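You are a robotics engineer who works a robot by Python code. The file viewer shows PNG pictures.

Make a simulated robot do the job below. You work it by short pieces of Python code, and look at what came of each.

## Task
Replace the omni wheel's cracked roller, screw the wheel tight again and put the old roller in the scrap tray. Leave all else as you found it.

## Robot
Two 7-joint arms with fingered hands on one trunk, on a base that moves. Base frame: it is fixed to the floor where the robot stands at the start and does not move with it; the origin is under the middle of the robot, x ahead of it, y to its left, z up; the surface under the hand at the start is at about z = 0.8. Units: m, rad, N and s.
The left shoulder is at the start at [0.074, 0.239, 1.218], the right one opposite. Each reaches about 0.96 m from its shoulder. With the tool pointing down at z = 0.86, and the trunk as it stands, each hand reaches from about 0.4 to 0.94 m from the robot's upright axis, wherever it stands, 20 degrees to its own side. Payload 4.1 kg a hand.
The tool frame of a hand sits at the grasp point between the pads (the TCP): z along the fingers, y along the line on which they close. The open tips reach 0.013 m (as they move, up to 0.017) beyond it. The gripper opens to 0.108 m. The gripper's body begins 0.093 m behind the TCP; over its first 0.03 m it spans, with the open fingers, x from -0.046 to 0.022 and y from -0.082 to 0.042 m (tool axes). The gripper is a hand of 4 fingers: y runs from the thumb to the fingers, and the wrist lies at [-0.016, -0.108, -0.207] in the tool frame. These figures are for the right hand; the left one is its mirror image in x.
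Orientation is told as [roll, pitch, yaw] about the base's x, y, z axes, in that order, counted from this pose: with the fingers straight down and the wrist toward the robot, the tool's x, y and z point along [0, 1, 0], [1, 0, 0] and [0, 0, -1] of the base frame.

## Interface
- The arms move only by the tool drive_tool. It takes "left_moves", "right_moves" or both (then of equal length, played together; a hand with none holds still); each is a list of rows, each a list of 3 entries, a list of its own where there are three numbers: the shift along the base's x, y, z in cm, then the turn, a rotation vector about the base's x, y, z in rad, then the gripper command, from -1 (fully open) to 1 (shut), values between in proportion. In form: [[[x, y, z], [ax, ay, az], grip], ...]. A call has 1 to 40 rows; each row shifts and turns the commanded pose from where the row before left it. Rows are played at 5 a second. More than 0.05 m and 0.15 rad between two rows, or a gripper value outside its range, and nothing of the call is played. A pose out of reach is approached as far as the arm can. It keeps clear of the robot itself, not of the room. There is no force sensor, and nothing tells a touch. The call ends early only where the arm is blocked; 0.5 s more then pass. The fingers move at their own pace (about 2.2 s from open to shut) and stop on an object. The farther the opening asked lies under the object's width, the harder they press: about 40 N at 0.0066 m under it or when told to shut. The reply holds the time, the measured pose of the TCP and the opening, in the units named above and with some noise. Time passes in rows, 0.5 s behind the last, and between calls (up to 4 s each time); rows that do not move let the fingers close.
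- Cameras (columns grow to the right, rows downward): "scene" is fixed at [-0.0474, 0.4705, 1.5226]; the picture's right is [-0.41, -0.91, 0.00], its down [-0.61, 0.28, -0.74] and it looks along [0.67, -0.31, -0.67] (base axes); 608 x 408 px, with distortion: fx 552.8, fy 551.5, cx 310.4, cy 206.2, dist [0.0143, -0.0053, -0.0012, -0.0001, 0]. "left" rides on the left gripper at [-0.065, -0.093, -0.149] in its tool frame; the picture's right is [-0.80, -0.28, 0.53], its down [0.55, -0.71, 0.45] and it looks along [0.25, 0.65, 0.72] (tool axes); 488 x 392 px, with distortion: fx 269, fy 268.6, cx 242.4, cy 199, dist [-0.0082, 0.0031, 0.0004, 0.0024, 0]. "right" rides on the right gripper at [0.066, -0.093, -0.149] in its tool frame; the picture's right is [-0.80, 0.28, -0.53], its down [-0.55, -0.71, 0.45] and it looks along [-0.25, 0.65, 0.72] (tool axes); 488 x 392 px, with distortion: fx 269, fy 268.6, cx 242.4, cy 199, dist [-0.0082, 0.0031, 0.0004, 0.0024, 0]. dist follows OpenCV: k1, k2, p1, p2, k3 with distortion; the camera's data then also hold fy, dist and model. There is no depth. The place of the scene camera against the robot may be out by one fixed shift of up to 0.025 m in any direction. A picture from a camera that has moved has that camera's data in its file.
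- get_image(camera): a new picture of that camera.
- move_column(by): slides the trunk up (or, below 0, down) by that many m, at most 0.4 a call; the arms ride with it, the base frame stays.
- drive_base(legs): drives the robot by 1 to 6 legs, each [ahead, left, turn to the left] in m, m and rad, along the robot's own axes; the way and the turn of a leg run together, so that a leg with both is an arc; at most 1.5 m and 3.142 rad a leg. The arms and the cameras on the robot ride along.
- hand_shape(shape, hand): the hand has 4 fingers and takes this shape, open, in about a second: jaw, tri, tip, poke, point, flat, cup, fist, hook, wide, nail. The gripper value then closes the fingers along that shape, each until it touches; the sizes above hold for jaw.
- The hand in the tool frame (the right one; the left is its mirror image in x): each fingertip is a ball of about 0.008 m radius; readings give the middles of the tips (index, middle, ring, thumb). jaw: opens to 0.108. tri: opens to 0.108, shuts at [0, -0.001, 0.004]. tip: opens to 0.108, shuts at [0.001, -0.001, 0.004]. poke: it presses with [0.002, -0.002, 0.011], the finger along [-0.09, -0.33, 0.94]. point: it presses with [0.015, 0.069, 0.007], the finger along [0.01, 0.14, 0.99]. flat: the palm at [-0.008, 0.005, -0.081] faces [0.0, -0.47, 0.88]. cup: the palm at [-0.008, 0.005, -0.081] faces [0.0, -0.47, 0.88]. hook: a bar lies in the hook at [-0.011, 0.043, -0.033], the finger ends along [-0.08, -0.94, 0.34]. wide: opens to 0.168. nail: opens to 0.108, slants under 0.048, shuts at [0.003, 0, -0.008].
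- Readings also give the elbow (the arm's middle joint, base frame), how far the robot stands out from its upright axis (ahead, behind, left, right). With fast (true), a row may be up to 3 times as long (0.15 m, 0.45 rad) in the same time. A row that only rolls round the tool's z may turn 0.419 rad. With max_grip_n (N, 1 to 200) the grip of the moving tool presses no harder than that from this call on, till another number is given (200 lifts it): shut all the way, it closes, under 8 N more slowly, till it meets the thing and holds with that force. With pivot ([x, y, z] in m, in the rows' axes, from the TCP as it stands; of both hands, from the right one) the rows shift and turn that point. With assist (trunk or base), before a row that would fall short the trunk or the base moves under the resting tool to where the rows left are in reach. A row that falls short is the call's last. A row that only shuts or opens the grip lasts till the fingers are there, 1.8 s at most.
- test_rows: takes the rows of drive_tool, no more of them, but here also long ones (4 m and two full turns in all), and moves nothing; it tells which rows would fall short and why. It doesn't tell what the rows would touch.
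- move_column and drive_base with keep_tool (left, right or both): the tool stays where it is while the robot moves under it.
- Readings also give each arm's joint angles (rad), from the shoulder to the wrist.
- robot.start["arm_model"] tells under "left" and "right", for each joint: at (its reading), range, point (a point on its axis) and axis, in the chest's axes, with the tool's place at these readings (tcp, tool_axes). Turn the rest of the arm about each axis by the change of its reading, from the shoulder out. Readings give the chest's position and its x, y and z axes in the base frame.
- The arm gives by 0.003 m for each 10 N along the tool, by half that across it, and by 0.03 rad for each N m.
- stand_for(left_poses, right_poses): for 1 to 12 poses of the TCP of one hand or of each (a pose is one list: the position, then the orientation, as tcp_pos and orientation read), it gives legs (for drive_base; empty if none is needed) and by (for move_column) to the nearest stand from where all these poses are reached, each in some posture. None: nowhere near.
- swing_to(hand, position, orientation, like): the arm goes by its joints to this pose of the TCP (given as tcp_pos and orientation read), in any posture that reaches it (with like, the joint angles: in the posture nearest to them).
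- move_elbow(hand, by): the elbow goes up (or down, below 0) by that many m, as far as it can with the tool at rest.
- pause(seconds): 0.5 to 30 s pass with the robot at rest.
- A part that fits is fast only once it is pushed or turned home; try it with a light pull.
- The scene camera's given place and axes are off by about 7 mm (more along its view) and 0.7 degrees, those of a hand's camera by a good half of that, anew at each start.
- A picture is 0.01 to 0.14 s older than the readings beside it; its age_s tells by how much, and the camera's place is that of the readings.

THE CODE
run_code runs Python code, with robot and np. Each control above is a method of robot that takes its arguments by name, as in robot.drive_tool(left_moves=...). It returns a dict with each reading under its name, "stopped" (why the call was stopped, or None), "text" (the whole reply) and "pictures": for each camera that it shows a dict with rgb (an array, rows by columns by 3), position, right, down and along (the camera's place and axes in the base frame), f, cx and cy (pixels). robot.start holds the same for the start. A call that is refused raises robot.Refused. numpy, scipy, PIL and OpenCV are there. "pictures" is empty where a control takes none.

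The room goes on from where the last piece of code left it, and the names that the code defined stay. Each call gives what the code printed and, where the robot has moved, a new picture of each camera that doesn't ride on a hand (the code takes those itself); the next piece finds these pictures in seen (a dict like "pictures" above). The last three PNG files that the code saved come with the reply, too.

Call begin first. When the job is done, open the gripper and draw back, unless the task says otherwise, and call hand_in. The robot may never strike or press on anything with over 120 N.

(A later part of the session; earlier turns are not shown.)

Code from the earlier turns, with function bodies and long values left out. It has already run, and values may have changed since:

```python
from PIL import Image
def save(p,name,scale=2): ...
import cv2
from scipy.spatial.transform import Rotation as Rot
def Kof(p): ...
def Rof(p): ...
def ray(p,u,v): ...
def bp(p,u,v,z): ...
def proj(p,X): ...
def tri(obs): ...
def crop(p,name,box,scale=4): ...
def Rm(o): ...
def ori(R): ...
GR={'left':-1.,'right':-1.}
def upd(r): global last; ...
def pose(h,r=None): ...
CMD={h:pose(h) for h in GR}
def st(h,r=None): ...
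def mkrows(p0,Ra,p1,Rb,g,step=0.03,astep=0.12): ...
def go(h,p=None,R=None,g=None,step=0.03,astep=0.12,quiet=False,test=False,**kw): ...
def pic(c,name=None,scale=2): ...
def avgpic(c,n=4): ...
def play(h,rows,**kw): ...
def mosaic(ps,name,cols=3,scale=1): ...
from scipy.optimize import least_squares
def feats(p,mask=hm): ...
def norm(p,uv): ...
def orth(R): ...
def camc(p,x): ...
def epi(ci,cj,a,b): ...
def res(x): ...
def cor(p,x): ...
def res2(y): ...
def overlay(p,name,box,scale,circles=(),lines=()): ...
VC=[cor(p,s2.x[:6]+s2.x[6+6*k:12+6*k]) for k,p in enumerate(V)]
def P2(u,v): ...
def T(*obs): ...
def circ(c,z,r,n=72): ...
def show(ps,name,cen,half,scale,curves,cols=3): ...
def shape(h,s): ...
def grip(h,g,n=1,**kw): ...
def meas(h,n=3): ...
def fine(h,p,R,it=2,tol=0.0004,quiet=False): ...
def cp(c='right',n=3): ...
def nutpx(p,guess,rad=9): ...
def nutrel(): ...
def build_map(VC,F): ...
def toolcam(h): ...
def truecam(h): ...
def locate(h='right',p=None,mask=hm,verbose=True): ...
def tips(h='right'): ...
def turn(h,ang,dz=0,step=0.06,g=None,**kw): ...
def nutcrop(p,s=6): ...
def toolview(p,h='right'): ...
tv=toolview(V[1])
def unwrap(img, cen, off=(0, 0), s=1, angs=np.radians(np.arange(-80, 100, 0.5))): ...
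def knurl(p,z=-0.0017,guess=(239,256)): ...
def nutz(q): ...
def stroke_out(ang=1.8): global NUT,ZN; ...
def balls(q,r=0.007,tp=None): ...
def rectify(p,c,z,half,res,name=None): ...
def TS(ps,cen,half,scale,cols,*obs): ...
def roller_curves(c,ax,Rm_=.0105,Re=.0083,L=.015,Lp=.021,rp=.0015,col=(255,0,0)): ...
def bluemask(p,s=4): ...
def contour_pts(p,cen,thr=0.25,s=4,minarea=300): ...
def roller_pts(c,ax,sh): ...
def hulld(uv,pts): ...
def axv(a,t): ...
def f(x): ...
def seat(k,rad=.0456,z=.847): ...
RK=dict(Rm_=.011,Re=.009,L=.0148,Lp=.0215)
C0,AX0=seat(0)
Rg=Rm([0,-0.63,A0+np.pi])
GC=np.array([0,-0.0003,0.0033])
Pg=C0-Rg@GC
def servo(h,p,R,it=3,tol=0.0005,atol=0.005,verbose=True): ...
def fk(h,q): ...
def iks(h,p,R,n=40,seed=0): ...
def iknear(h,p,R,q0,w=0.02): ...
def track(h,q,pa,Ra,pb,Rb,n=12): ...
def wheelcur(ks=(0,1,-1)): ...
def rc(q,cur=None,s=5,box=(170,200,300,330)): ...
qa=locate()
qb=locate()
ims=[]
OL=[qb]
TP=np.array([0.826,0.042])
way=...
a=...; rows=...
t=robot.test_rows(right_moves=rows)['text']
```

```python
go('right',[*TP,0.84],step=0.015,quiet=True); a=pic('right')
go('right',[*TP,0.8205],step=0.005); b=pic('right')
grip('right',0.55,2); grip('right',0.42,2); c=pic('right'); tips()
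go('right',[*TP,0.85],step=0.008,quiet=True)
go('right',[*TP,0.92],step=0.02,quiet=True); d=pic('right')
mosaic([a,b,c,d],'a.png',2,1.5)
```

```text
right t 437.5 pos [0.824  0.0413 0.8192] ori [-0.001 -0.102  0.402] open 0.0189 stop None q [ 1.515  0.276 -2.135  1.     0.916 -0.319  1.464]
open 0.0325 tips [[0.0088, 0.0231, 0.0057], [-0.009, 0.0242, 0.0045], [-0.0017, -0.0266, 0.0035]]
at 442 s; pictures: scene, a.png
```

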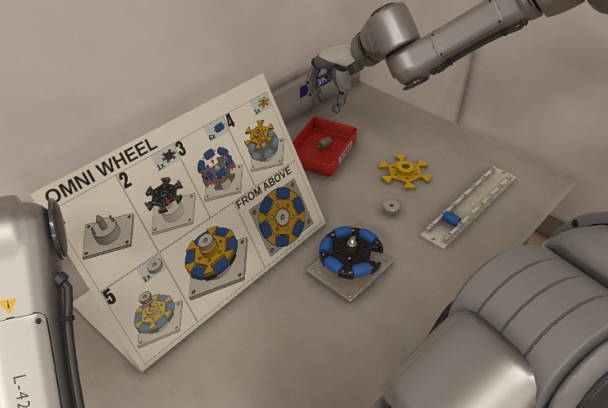

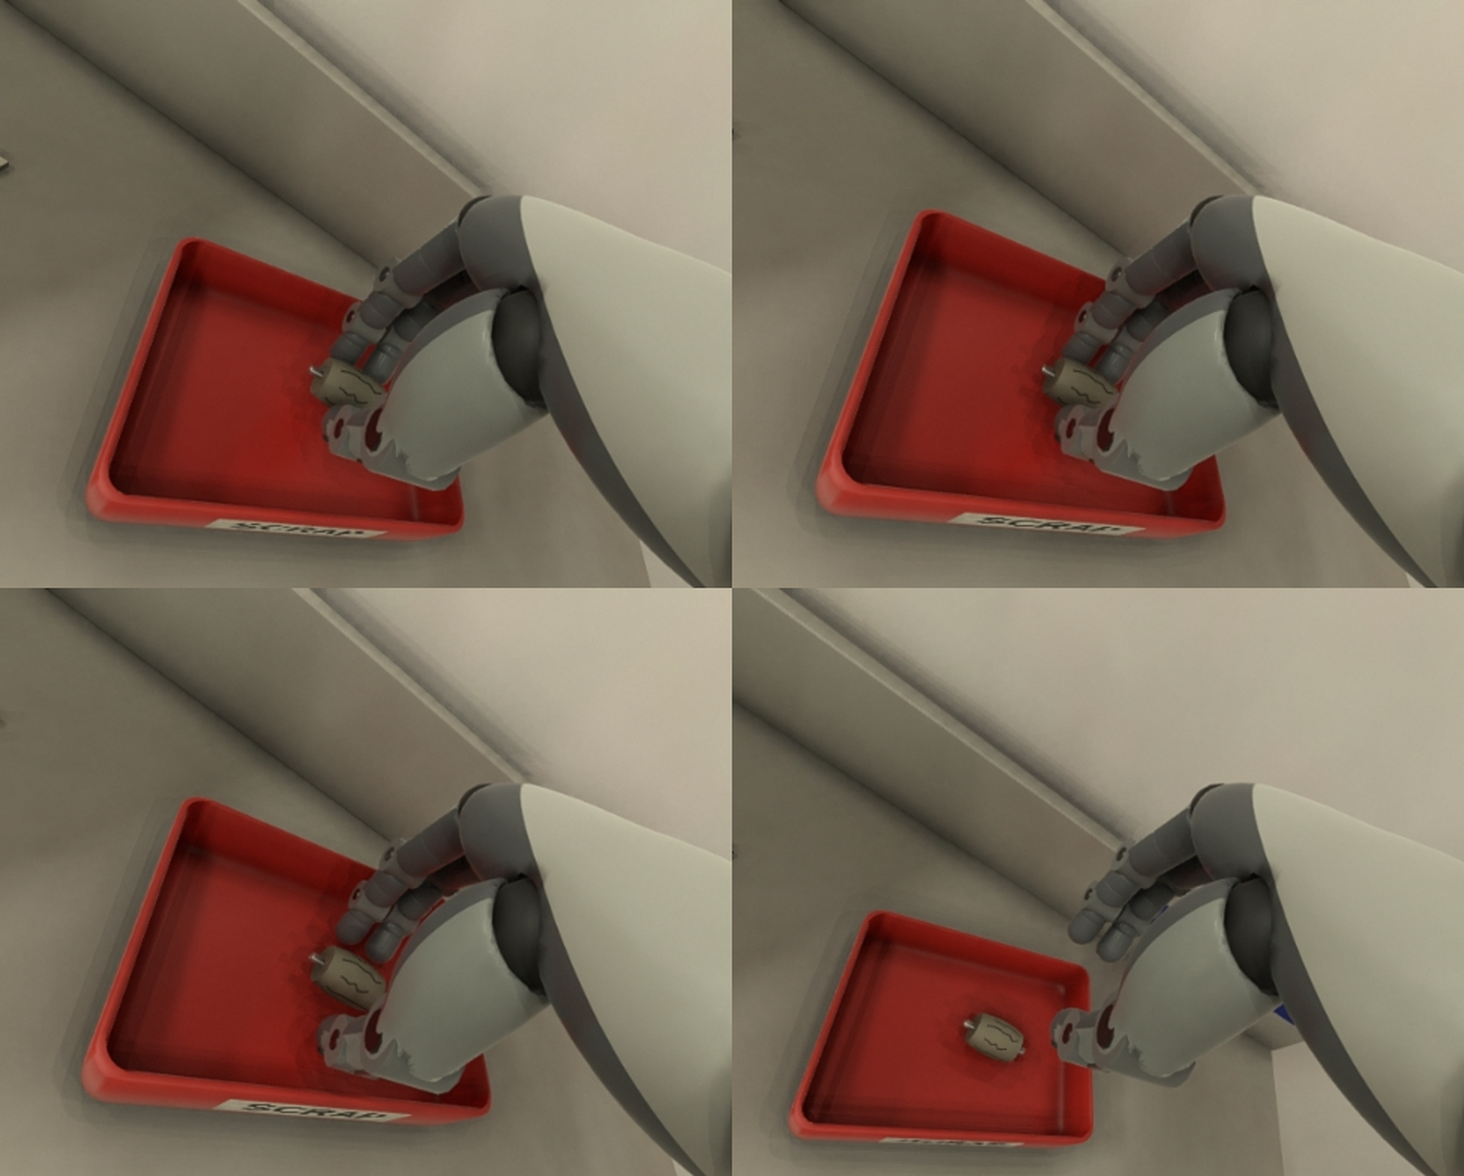

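```python
def route(h,way,step=0.025,astep=0.08,doit=True,cb=None):
    rows=[];a=CMD[h]
    for p_,R_ in way:
        R_=Rm(R_) if np.ndim(R_)==1 else R_
        rows+=mkrows(*a,np.array(p_,float),R_,GR[h],0.045,0.14); a=(np.array(p_,float),R_)
    t=robot.test_rows(**{h+'_moves':rows[:40]})['text']
    if not t.startswith('every') or not doit: print(t); return False
    for p_,R_ in way:
        r=go(h,p_,R_,step=step,astep=astep)
        if r.get('bad'): raise RuntimeError('bad')
        if cb: cb()
    return True
ok=route('right',[([0.66,-0.03,0.95],[0,-0.35,0.6]),([0.50,0.07,0.91],[0,-0.35,0.8])])
if ok:
    robot.pause(seconds=.5); E1=locate(p=cp(n=5)); 
    im=rectify(E1,seat(0)[0],.8493,0.035,0.0001); Image.fromarray(np.clip(255*(im/255.)**0.55,0,255).astype(np.uint8)).save('a.png')
    route('right',[([0.52,-0.06,0.92],[0,-0.25,1.5]),([0.52,-0.085,0.88],[0,-0.25,1.985]),([0.511,-0.077,0.82],[0,-0.25,1.985])],doit=False)
```

```text
right t 444.4 pos [ 0.6614 -0.0307  0.9469] ori [-0.006 -0.349  0.602] open 0.0301 stop None q [ 1.438  0.92  -1.838  1.965  0.047 -0.644  1.772]
right t 447.1 pos [0.5004 0.0692 0.908 ] ori [-0.002 -0.347  0.805] open 0.0301 stop None q [ 1.314  0.707 -1.878  2.197 -0.136 -0.944  1.759]
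loc n 438 rms 0.27 tcp [0.5003 0.0696 0.9073] ori [ 0.0014 -0.3482  0.8055] read [0.5004 0.0692 0.908 ] [-0.002 -0.347  0.805]
every row is in reach
right fingertips at the last pose, as now bent (base frame): [[0.492, -0.062, 0.819], [0.509, -0.054, 0.821], [0.544, -0.089, 0.875], [0.521, -0.099, 0.81]]
at 448 s; pictures: scene, a.png
```

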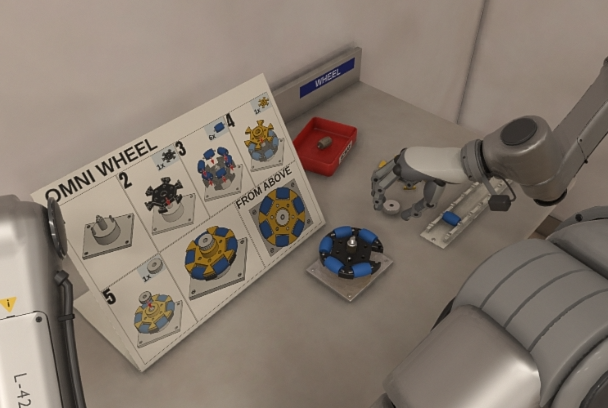

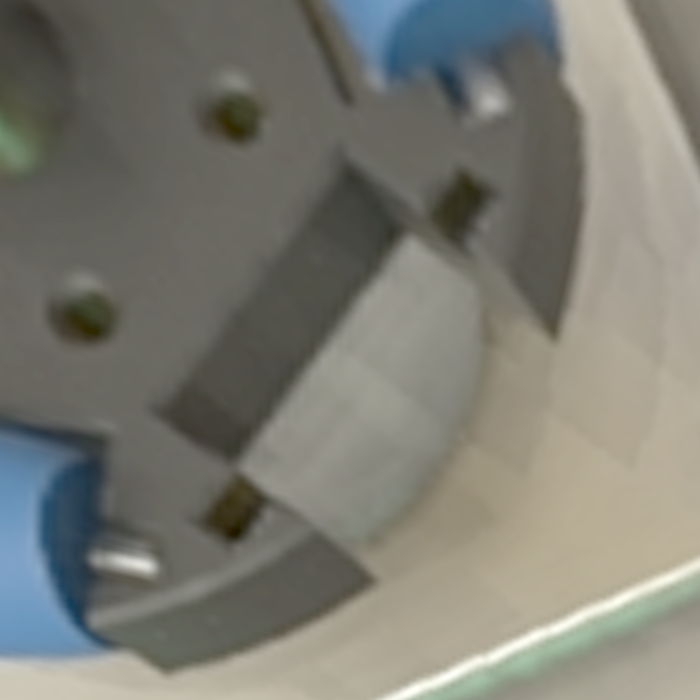

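```python
RV=[]
def cb(): robot.pause(seconds=.5); RV.append(locate(p=cp(n=4)))
route('right',[([0.53,-0.06,0.90],[0,-0.25,1.4]),([0.52,-0.095,0.87],[0,-0.25,1.985])],cb=cb)
CS=np.array([0.5113,-0.0768,0.8173]); AS=axv(np.radians(23.7),0)
show(RV,'a.png',CS,50,7,roller_curves(CS,AS,**RK),2); save(RV[1],'b.png')
```

```text
right t 449.6 pos [ 0.5301 -0.0608  0.8979] ori [-0.001 -0.259  1.397] open 0.0301 stop None q [ 1.368  1.056 -1.918  1.932 -0.209  0.145  1.443]
loc n 133 rms 0.32 tcp [ 0.5301 -0.0604  0.8973] ori [ 0.0039 -0.2572  1.3991] read [ 0.5301 -0.0608  0.8979] [-0.001 -0.259  1.397]
right t 452.1 pos [ 0.52   -0.0971  0.8675] ori [-0.005 -0.259  1.989] open 0.0301 stop None q [ 1.365  0.944 -1.939  1.588 -0.284  0.808  1.124]
loc n 0 rms -1.00 tcp [ 0.5197 -0.0956  0.8693] ori [-0.007  -0.2564  1.9859] read [ 0.52   -0.0971  0.8675] [-0.005 -0.259  1.989]
at 453 s; pictures: scene, a.png, b.png
```

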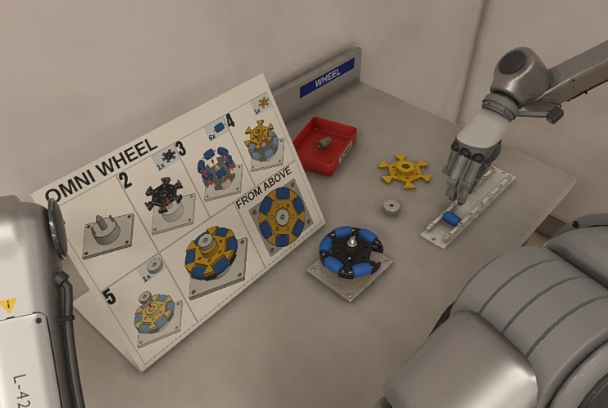

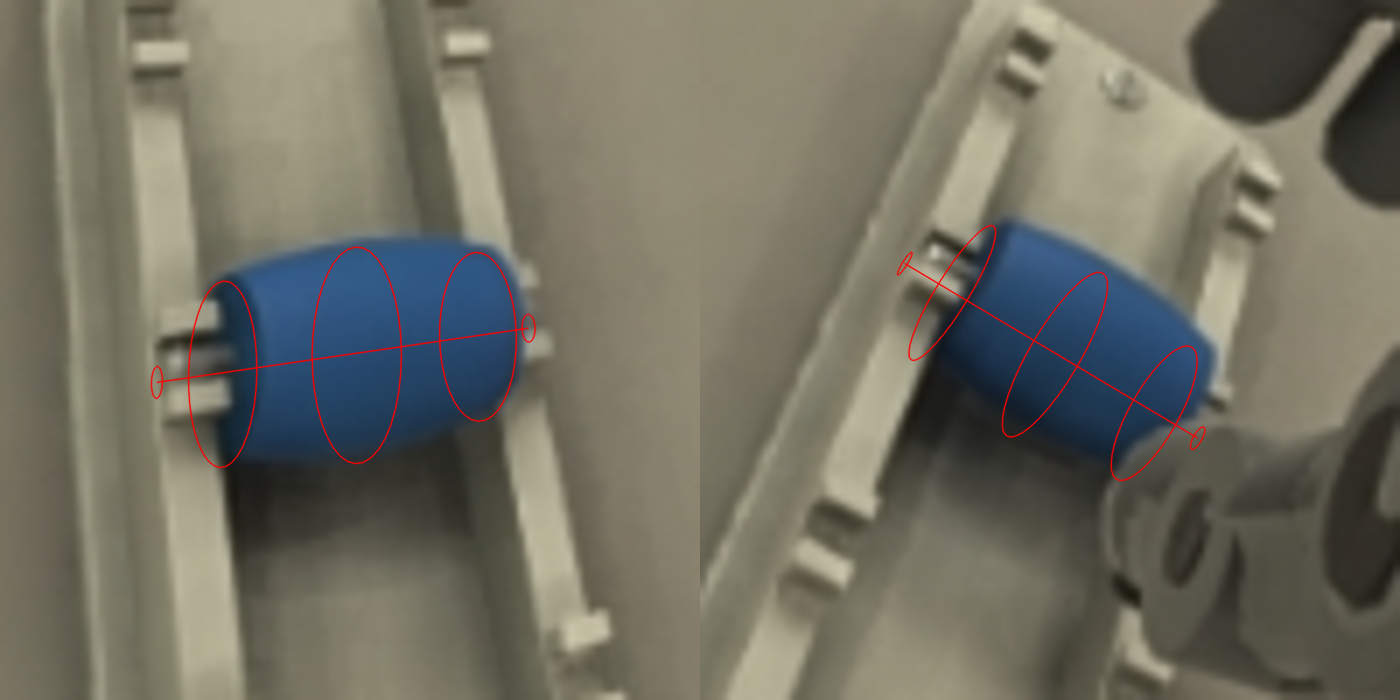

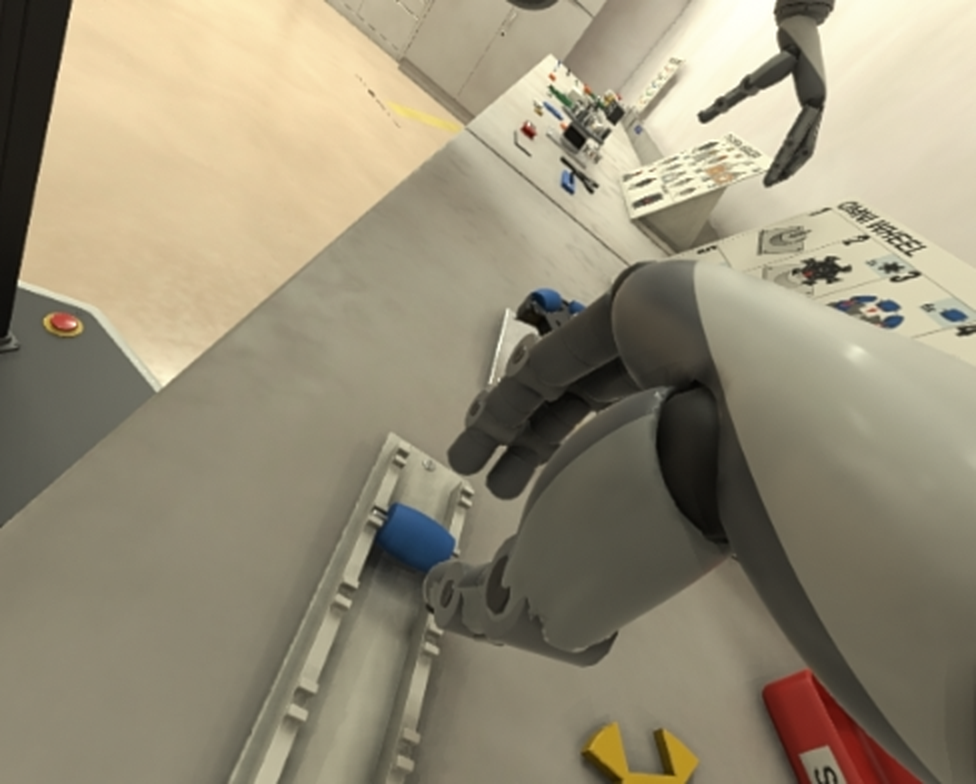

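```python
def bluemask(p,s=4):
    im=cv2.resize(np.asarray(p['rgb']),None,fx=s,fy=s,interpolation=cv2.INTER_CUBIC).astype(float)
    return (im[...,2]-im[...,0])/(im.sum(2)/3+25)
ps=[VC[0],VC[3],RV[0]]
ob=[(p,contour_pts(p,CS,thr=0.12,minarea=100)) for p in ps]
SH=np.array([.011,.009,.0148])
def f(x): return np.concatenate([hulld(proj(p,roller_pts(x[:3],axv(x[3],0),x[4:7])),pts) for p,pts in ob])
s=least_squares(lambda x:np.r_[f(x),(x[4:7]-SH)/.0003],np.r_[CS,.41,SH],loss='cauchy',f_scale=.3,x_scale=[.001]*3+[.05]+[.001]*3)
print(s.x,np.degrees(s.x[3]),np.median(abs(s.fun)))
CS=s.x[:3].copy(); AS=axv(s.x[3],0); SH2=s.x[4:7].copy()
def fit_rel(p,c0,ax0,fixz=True,sh=None,thr=0.12):
    sh=SH2 if sh is None else sh
    pts=contour_pts(p,c0,thr=thr,minarea=100)
    f=lambda x:hulld(proj(p,roller_pts(np.r_[x[:2],c0[2]],ax0,sh)),pts)
    s=least_squares(lambda x:np.where(f(x)>0,2,1)*f(x),c0[:2],loss='cauchy',f_scale=.3,x_scale=.001)
    return np.r_[s.x,c0[2]]
print(fit_rel(RV[1],CS,AS))
show(RV+[VC[0],VC[3]],'a.png',CS,40,7,roller_curves(CS,AS,**RK),2)
```

```text
[ 0.5116 -0.0761  0.8179  0.4192  0.0112  0.009   0.015 ] 24.016325808107304 0.18192500419960567
[ 0.5123 -0.0744  0.8179]
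at 453 s; pictures: a.png
```

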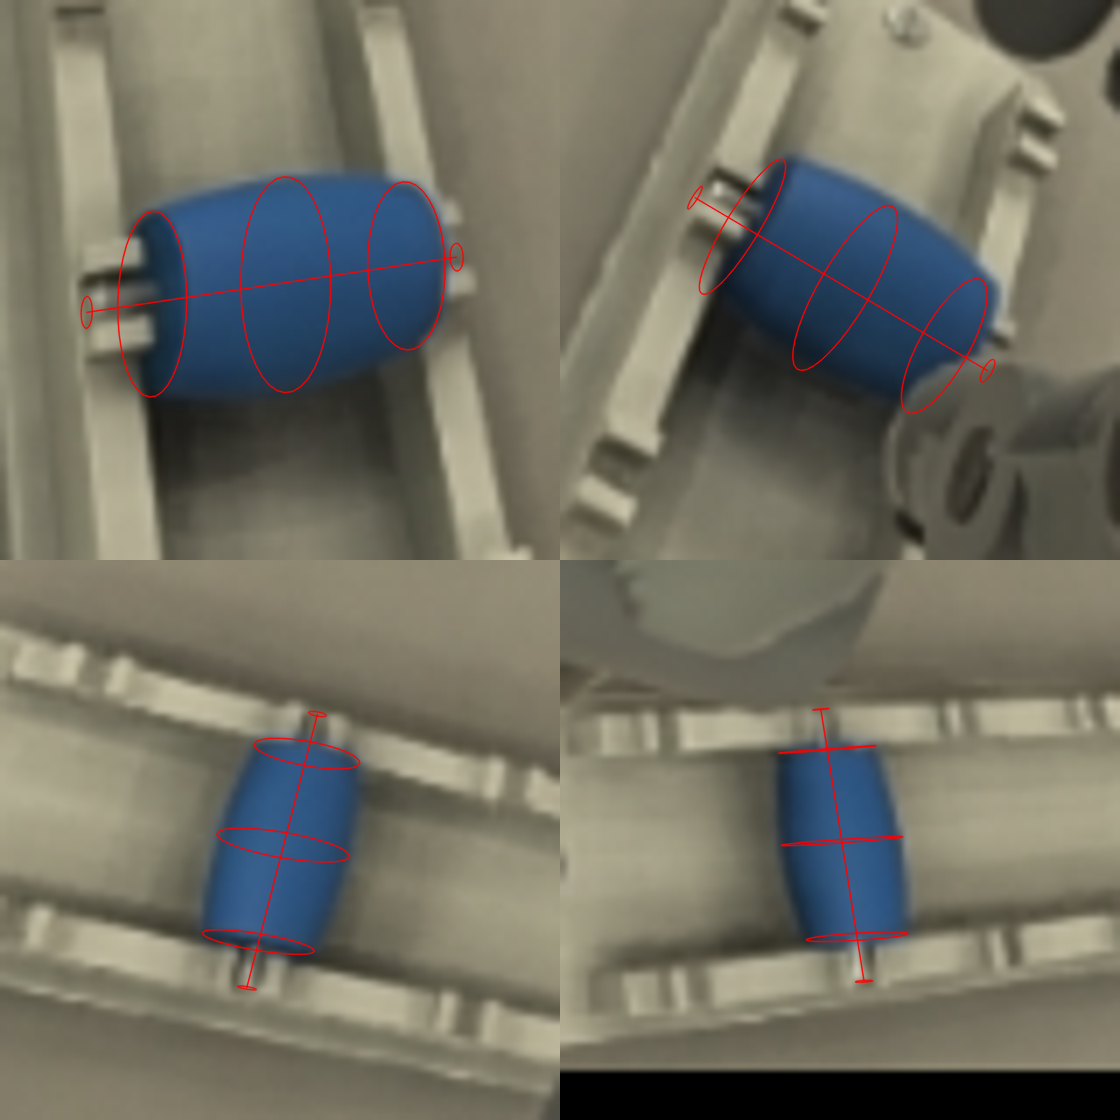

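```python
Rs=Rm([0,-0.2,np.radians(114.0)]); Ps=CS-Rs@GC
def tcp_of(p,h='right'):
    t,R=truecam(h); Rt=orth(Rof(p))@R.T; return p['position']-Rt@t,Rt
def servo_rel(p,R,it=2,tol=0.0005):
    for k in range(it+1):
        upd(robot.pause(seconds=.5)); q=cp(n=2); c=fit_rel(q,CS,AS); t,Rt=tcp_of(q)
        t2=t+CS-c; t2[2]=(t[2]+pose('right')[0][2])/2; dp=p-t2; dr=Rot.from_matrix(R@Rt.T).as_rotvec()
        print('  err',-dp*1000,-dr)
        if np.linalg.norm(dp)>0.01: raise RuntimeError('far')
        if k==it or (np.linalg.norm(dp)<tol and np.linalg.norm(dr)<.006): break
        play('right',[[list(dp*70),list(dr*.7*(np.linalg.norm(dr)>.004)),GR['right']]])
    CMD['right']=(np.array(p),R); q['position']=q['position']+CS-c; q['tcp']=(t+CS-c,Rt); return q
grip('right',0.38,2)
p1=Ps-Rs[:,2]*0.025
go('right',p1,Rs,step=0.01); q1=servo_rel(p1,Rs)
p2=Ps-Rs[:,2]*0.006
go('right',p2,Rs,step=0.005,quiet=True); q2=servo_rel(p2,Rs,it=1)
go('right',Ps,Rs,step=0.002,quiet=True); q3=servo_rel(Ps,Rs,it=1); tips()
cur=roller_curves(CS,AS,**RK); mosaic([rc(q,cur,4) for q in (q1,q2,q3)],'a.png',3,1)
```

```text
right t 454.3 pos [ 0.514  -0.0812  0.844 ] ori [-0.008 -0.2    1.988] open 0.0318 stop None q [ 1.368  0.892 -1.969  1.595 -0.325  0.724  1.159]
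  err [-0.2152  0.7867 -2.8766] [ 0.0053 -0.0065 -0.0024]
  err [-0.7588 -0.0802 -0.4136] [-0.0027  0.0007  0.0058]
  err [-0.3239 -1.1604  0.113 ] [ 0.0038 -0.0046 -0.0038]
  err [ 0.7712 -2.1311  0.4632] [ 0.0032  0.0005 -0.0016]
  err [ 0.2408 -0.9124 -0.3804] [ 0.0032 -0.0003 -0.0024]
  err [-0.0948 -1.5018  0.9995] [ 0.004   0.     -0.0014]
  err [-0.3024 -1.1534  0.9544] [ 0.0033 -0.0005 -0.0011]
open 0.0323 tips [[0.0092, 0.0248, 0.0053], [-0.0096, 0.0252, 0.0047], [-0.002, -0.0251, 0.0034]]
at 462 s; pictures: scene, a.png
```

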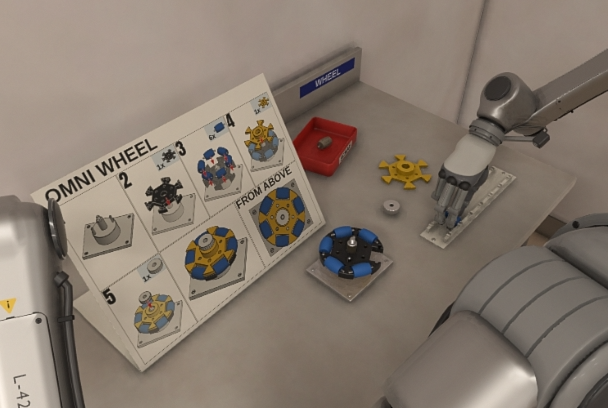

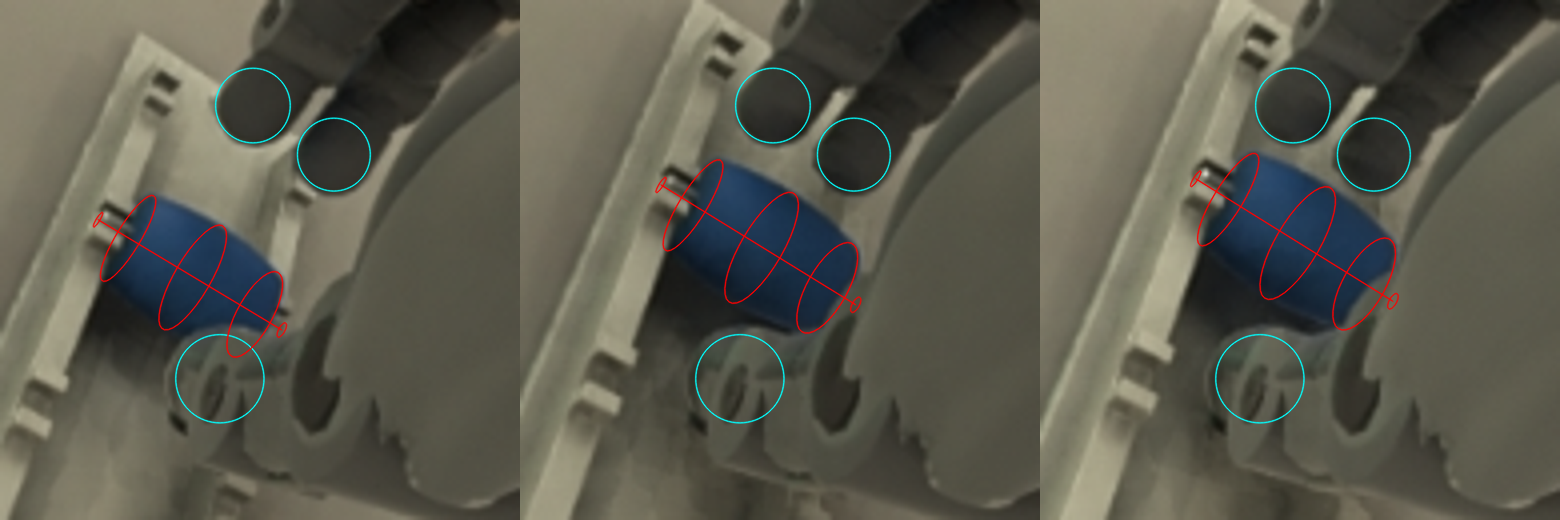

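```python
grip('right',0.52,2,max_grip_n=5); tips()
grip('right',1,3,max_grip_n=5); robot.pause(seconds=1); tips(); a=cp()
ims=[overlay(a,None,(170,200,300,330),4)]
for dz,n in [(.1,5),(.3,5),(1,4)]:
    play('right',[[[0,0,dz],[0,0,0],1.]]*n); tips(); b=cp(n=4); ims.append(overlay(b,None,(170,200,300,330),4))
ims.append(overlay(OL[-1],None,(170,200,300,330),4))
mosaic(ims,'a.png',3,1); st('right')
```

```text
open 0.0247 tips [[0.0095, 0.02, 0.0043], [-0.009, 0.0197, 0.0037], [-0.0006, -0.0208, 0.0031]]
open 0.018 tips [[0.0095, 0.0162, 0.005], [-0.0103, 0.016, 0.0037], [0.0, -0.0165, 0.0031]]
open 0.0182 tips [[0.0083, 0.0152, 0.0041], [-0.0092, 0.0159, 0.0048], [0.0, -0.0179, 0.0025]]
open 0.0155 tips [[0.009, 0.0136, 0.0049], [-0.0093, 0.0147, 0.0051], [-0.0011, -0.0173, 0.0032]]
open 0.0163 tips [[0.009, 0.0136, 0.0049], [-0.0093, 0.0147, 0.0051], [-0.0011, -0.0173, 0.0032]]
right t 470.4 pos [ 0.5119 -0.0766  0.8798] ori [ 0.    -0.201  1.987] open 0.0163 stop None q [ 1.433  0.923 -1.965  1.648 -0.333  0.737  1.225]
at 470 s; pictures: scene, a.png
```

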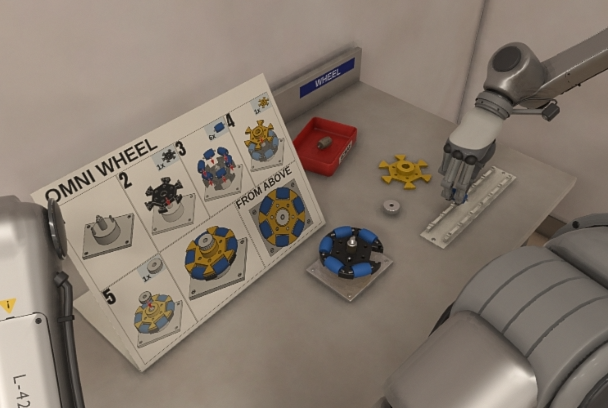

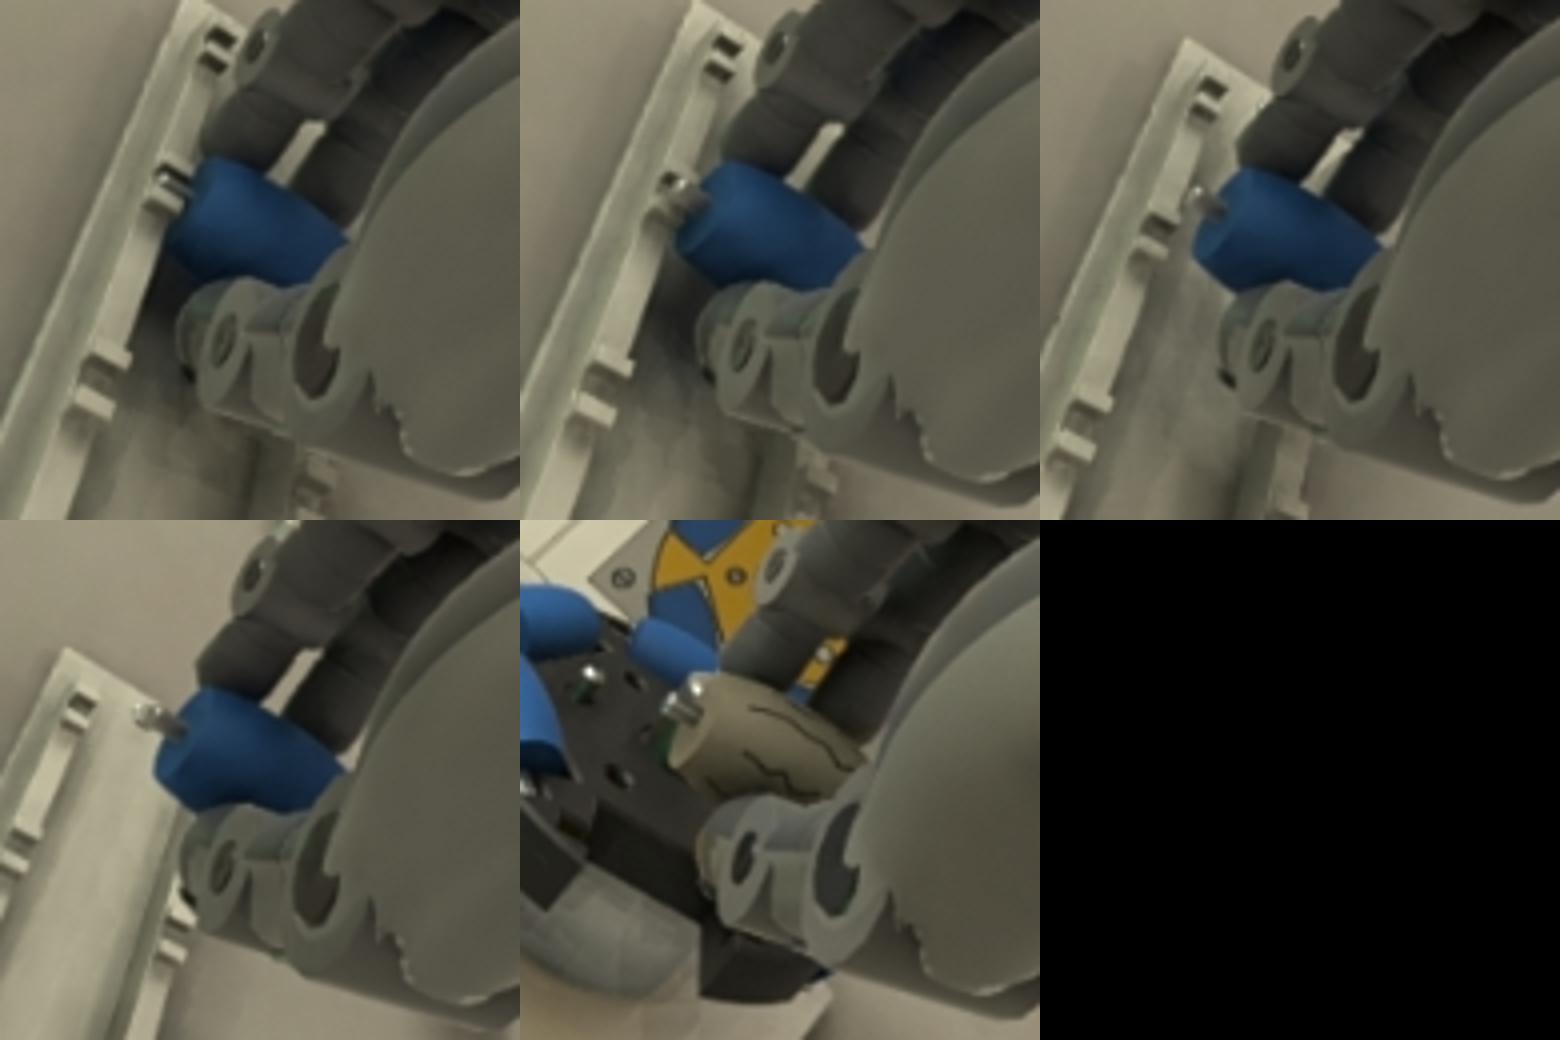

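```python
up2=Pg+[-0.012,-0.016,0.05]
route('right',[([0.50,-0.04,0.92],[0,-0.35,1.6]),([0.46,0.05,0.92],[0,-0.6,1.0]),(up2,Rg)],step=0.02,astep=0.06)
robot.pause(seconds=.5); H1=locate(p=cp(n=8)); tips()
def gam(im,g=0.6): return np.clip(255*(im/255.)**g,0,255).astype(np.uint8)
Image.fromarray(gam(overlay(H1,None,(195,230,265,290),14))).save('a.png')
Image.fromarray(gam(overlay(OL[-2],None,(195,230,265,290),14))).save('b.png')
```

```text
right t 472.3 pos [ 0.5013 -0.0393  0.9194] ori [-0.002 -0.35   1.604] open 0.016 stop None q [ 1.321  1.045 -1.826  1.92  -0.23   0.33   1.353]
right t 475.0 pos [0.4619 0.051  0.9189] ori [-0.001 -0.6    1.   ] open 0.0164 stop None q [ 0.831  0.84  -1.513  2.243 -0.417 -0.637  1.424]
right t 476.9 pos [0.4502 0.0976 0.8982] ori [ 0.006 -0.625  0.942] open 0.0159 stop None q [ 0.752  0.661 -1.52   2.162 -0.492 -0.757  1.403]
loc n 138 rms 0.31 tcp [0.4496 0.0988 0.8995] ori [ 0.0083 -0.6223  0.943 ] read [0.4502 0.0976 0.8982] [ 0.006 -0.625  0.942]
open 0.0159 tips [[0.009, 0.0136, 0.0049], [-0.0093, 0.0147, 0.0051], [-0.0011, -0.0173, 0.0032]]
at 477 s; pictures: scene, a.png, b.png
```

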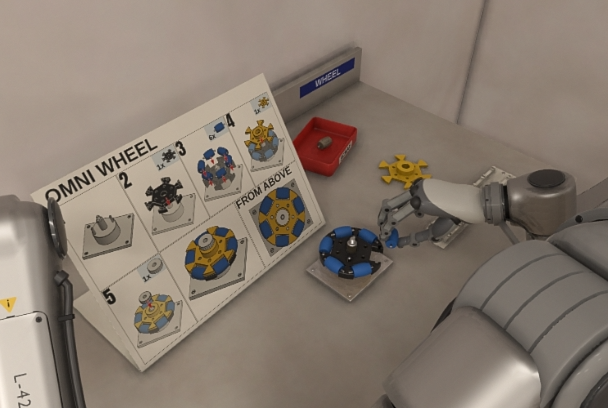

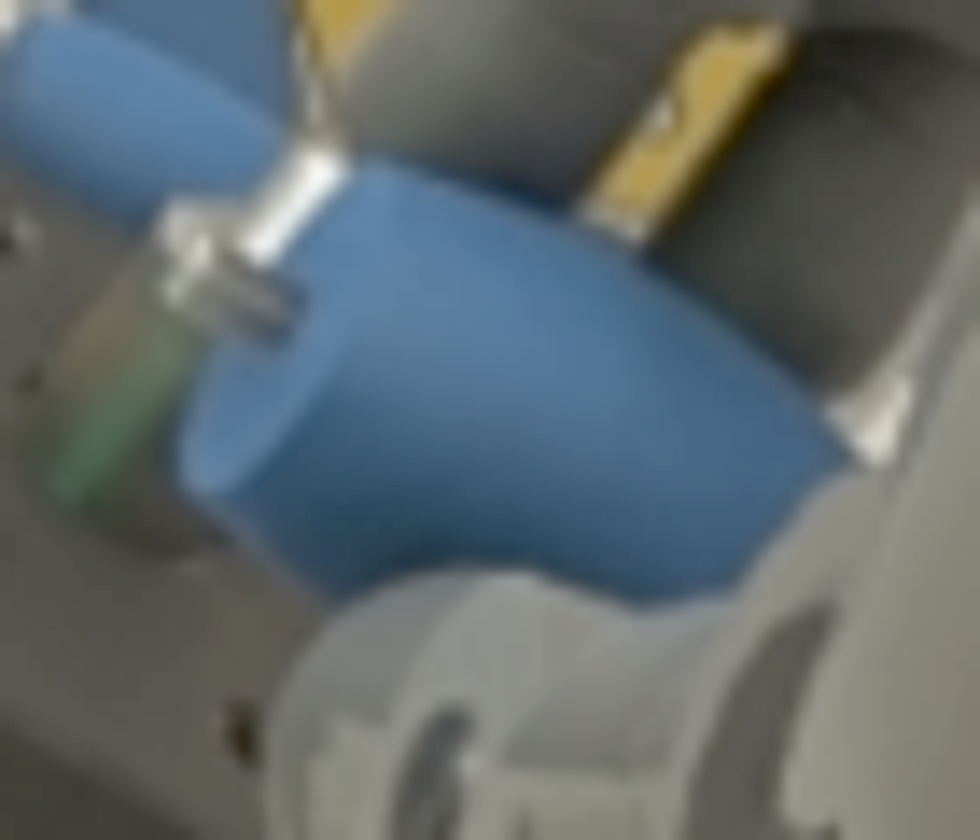

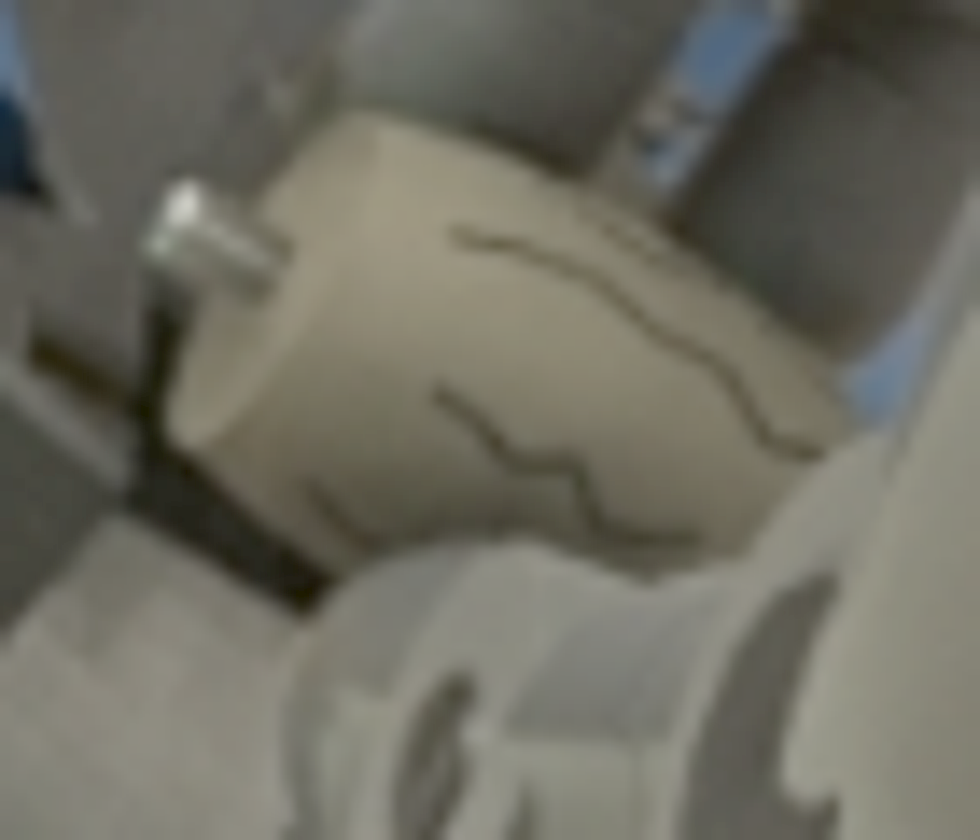

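```python
def c14(L): return (np.array(L,float)+.5)/14-.5+[195,230]
def fit_hand(sil,face,pin,x0=(0,0,.0033,0,0),sh=np.array([.0111,.009,.015])):
    def geo(x):
        ax=np.array([1,x[3],x[4]]); ax=ax/np.linalg.norm(ax); return x[:3],ax
    def f(x):
        c,ax=geo(x); pts=roller_pts(c,ax,sh)
        r=[hulld(proj(tv,pts),sil),hulld(proj(tv,pts[-48:]),face)]
        if pin is not None: r.append(proj(tv,c+ax*.0215)[0]-pin)
        r.append([(x[2]-.0033)/.0015*.3])
        return np.concatenate(r)
    s=least_squares(f,np.array(x0,float),x_scale=[.001]*3+[.03]*2,loss='soft_l1',f_scale=.3)
    print(s.x[:3]*1000,np.degrees(s.x[3:]),'res',s.fun.std()); return geo(s.x)
new=fit_hand(c14([(420,168),(500,190),(570,218),(640,255),(720,315),(790,380),(850,455),(230,520),(280,565),(325,600)]),c14([(365,158),(290,235),(215,345),(190,410),(178,460),(195,490),(235,485),(275,440),(310,385),(345,320)]),None)
old=fit_hand(c14([(420,120),(500,148),(580,183),(680,243),(760,310),(840,390),(220,480),(270,530),(330,577)]),c14([(355,108),(310,135),(260,200),(195,310),(172,370),(168,420),(195,443),(235,425),(275,375),(305,320)]),c14([(172,225)])[0])
t,R=OL[0]['tcp']; print('old seated',R.T@(C0-t)*1000,R.T@AX0)
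ims=[]
for p,(c,ax) in [(H1,new),(b,new),(OL[-2],old),(OL[0],(R.T@(C0-t),R.T@AX0))]:
    ims.append(gam(overlay(p,None,(195,230,265,290),10,lines=[(proj(tv,X_),cc) for X_,cc in roller_curves(c,ax,**RK)])))
mosaic(ims,'a.png',2,1)
```

```text
[-0.5555 -2.5488  3.8609] [-1.0577 -0.4303] res 0.4010237310567828
[ 1.6713 -1.7837  2.0116] [-2.0649 -1.3845] res 0.4006238670762055
old seated [ 0.4425 -0.4803  3.904 ] [-1.      0.0014 -0.0007]
at 477 s; pictures: a.png
```

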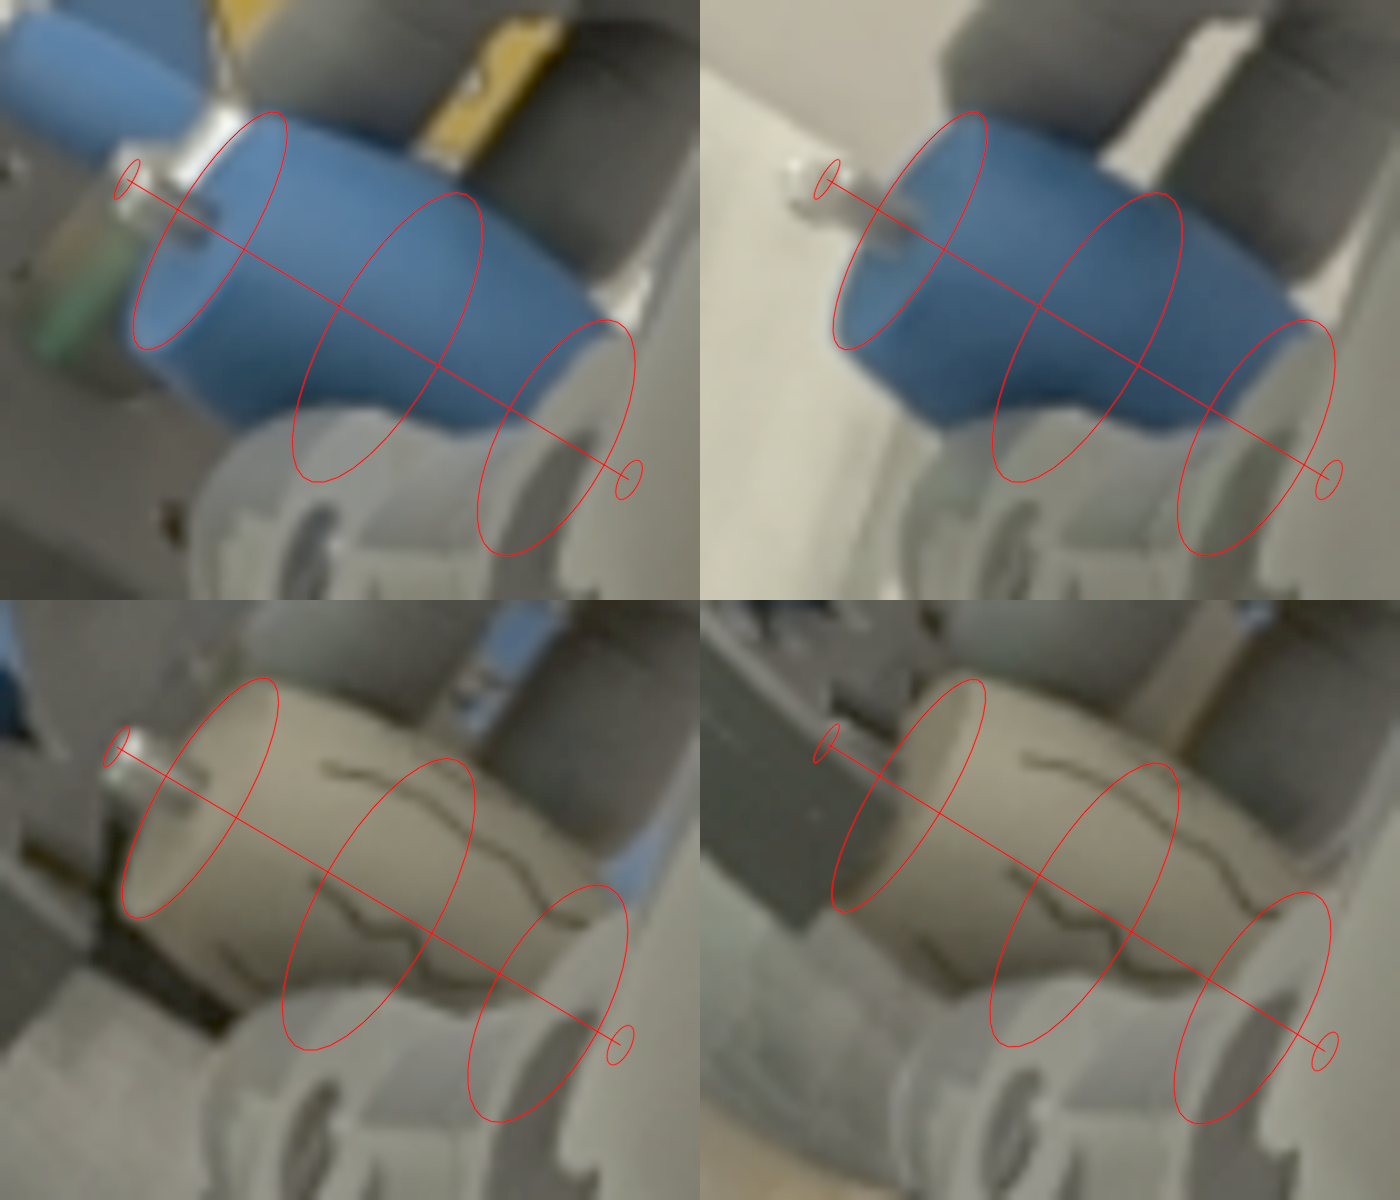

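```python
CH=np.array([-0.0012,-0.0022,0.0042]); Pn=C0-Rg@CH; print(Pn,Pg)
go('right',Pn+[0,0,0.03],Rg,step=0.008,quiet=True); servo('right',Pn+[0,0,0.03],Rg,it=1)
go('right',Pn+[0,0,0.014],Rg,step=0.004,quiet=True); q=servo('right',Pn+[0,0,0.014],Rg,it=4,tol=0.0004)
def seatcur():
    c,ax=seat(0,z=.8493); rd=np.cross(ax,[0,0,1.]); out=[]
    for s in (1,-1):
        out.append((np.array([c+s*.0158*ax-.0129*rd,c+s*.0158*ax+.007*rd,c+s*.0158*ax+.007*rd-[0,0,.012]]),(0,255,0)))
    return out
def rerr(q):
    t,R=q['tcp']; d=t+R@CH-C0; return np.array([d@AX0,d@np.cross(AX0,[0,0,1.]),d[2]])*1000
print('axial, radial, up',rerr(q))
def ic(q): return gam(overlay(q,None,(180,215,280,315),7,lines=[(proj(q,X_),cc) for X_,cc in seatcur()]),.7)
mosaic([ic(q),ic(OL[3])],'a.png',2,1)
```

```text
[0.4611 0.1126 0.8517] [0.4615 0.111  0.8498]
servo n 131 it 1 err mm [-0.5439  1.044   0.2927] rad [ 0.0042 -0.0004 -0.0001]
servo n 121 it 4 err mm [-0.2274 -0.1343  0.2019] rad [-0.0062  0.0036 -0.0024]
axial, radial, up [-0.0999  0.2788 14.1979]
at 487 s; pictures: scene, a.png
```

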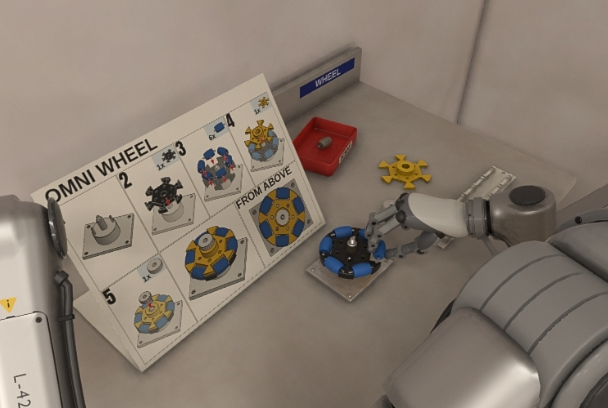

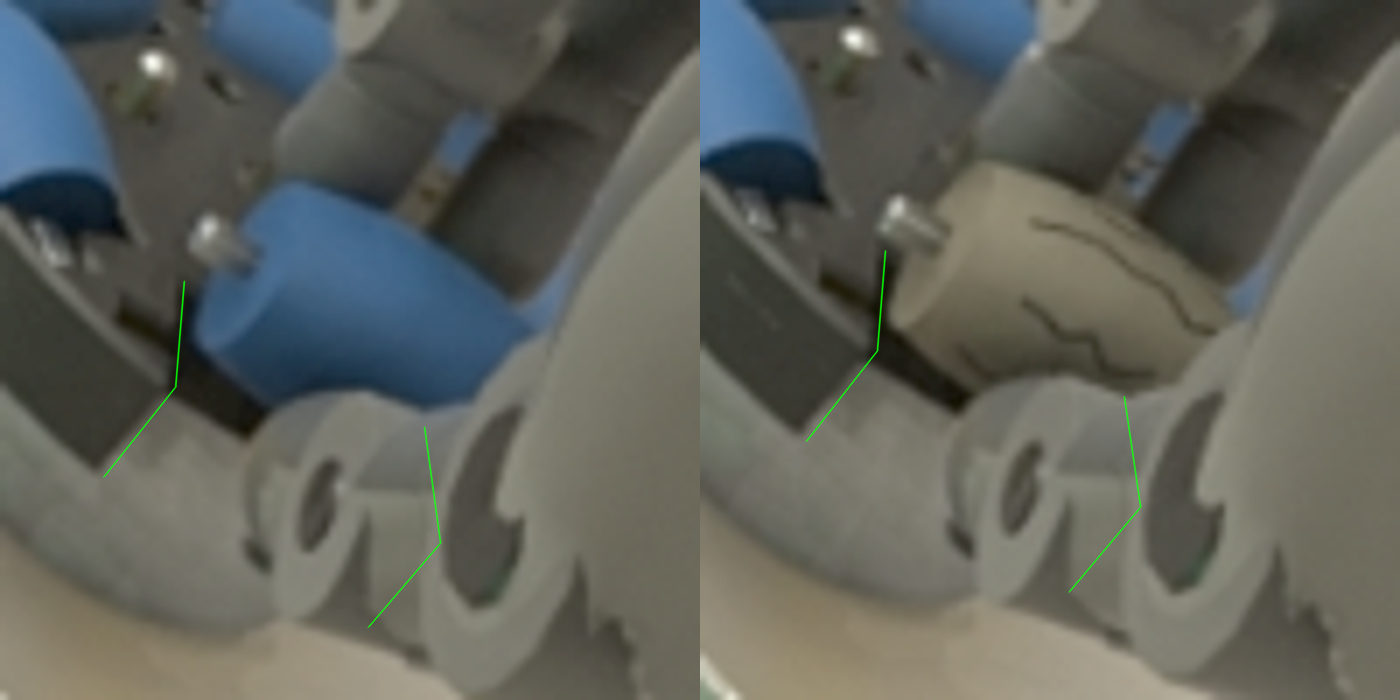

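```python
def blob(p):
    m=bluemask(p,4); sub=(m[int(238*4):int(272*4),int(205*4):int(258*4)]>0.2); yy,xx=np.nonzero(sub); return np.array([xx.mean()/4,yy.mean()/4,len(xx)/16])
ims=[]; print(blob(q))
RD0=np.cross(AX0,[0,0,1.]); e=rerr(q)
for hz in [11,8.5,6]:
    d=-(e[0]*AX0+e[1]*RD0)*0.05; d[2]=(hz-e[2])/10
    d[2]=np.clip(d[2],-.32,0)
    play('right',[[list(d/2),[0,0,0],1.]]*2); robot.pause(seconds=.5); q=locate(verbose=False); e=rerr(q); print(hz,e,blob(q),ori(q['tcp'][1])); ims.append(ic(q))
ims.append(ic(OL[2])); mosaic(ims,'a.png',2,1)
```

```text
[  25.3687   20.2457 1097.25  ]
11 [-0.6097 -0.6335 10.8774] [  25.344    20.2856 1077.0625] [-0.0011 -0.6231  0.9393]
8.5 [-0.079   0.7677  9.0826] [  25.4781   20.1324 1055.75  ] [-0.003  -0.6226  0.9399]
6 [0.1818 0.5604 5.9028] [  26.1558   20.0885 1015.1875] [-0.0006 -0.6203  0.9408]
at 491 s; pictures: scene, a.png
```

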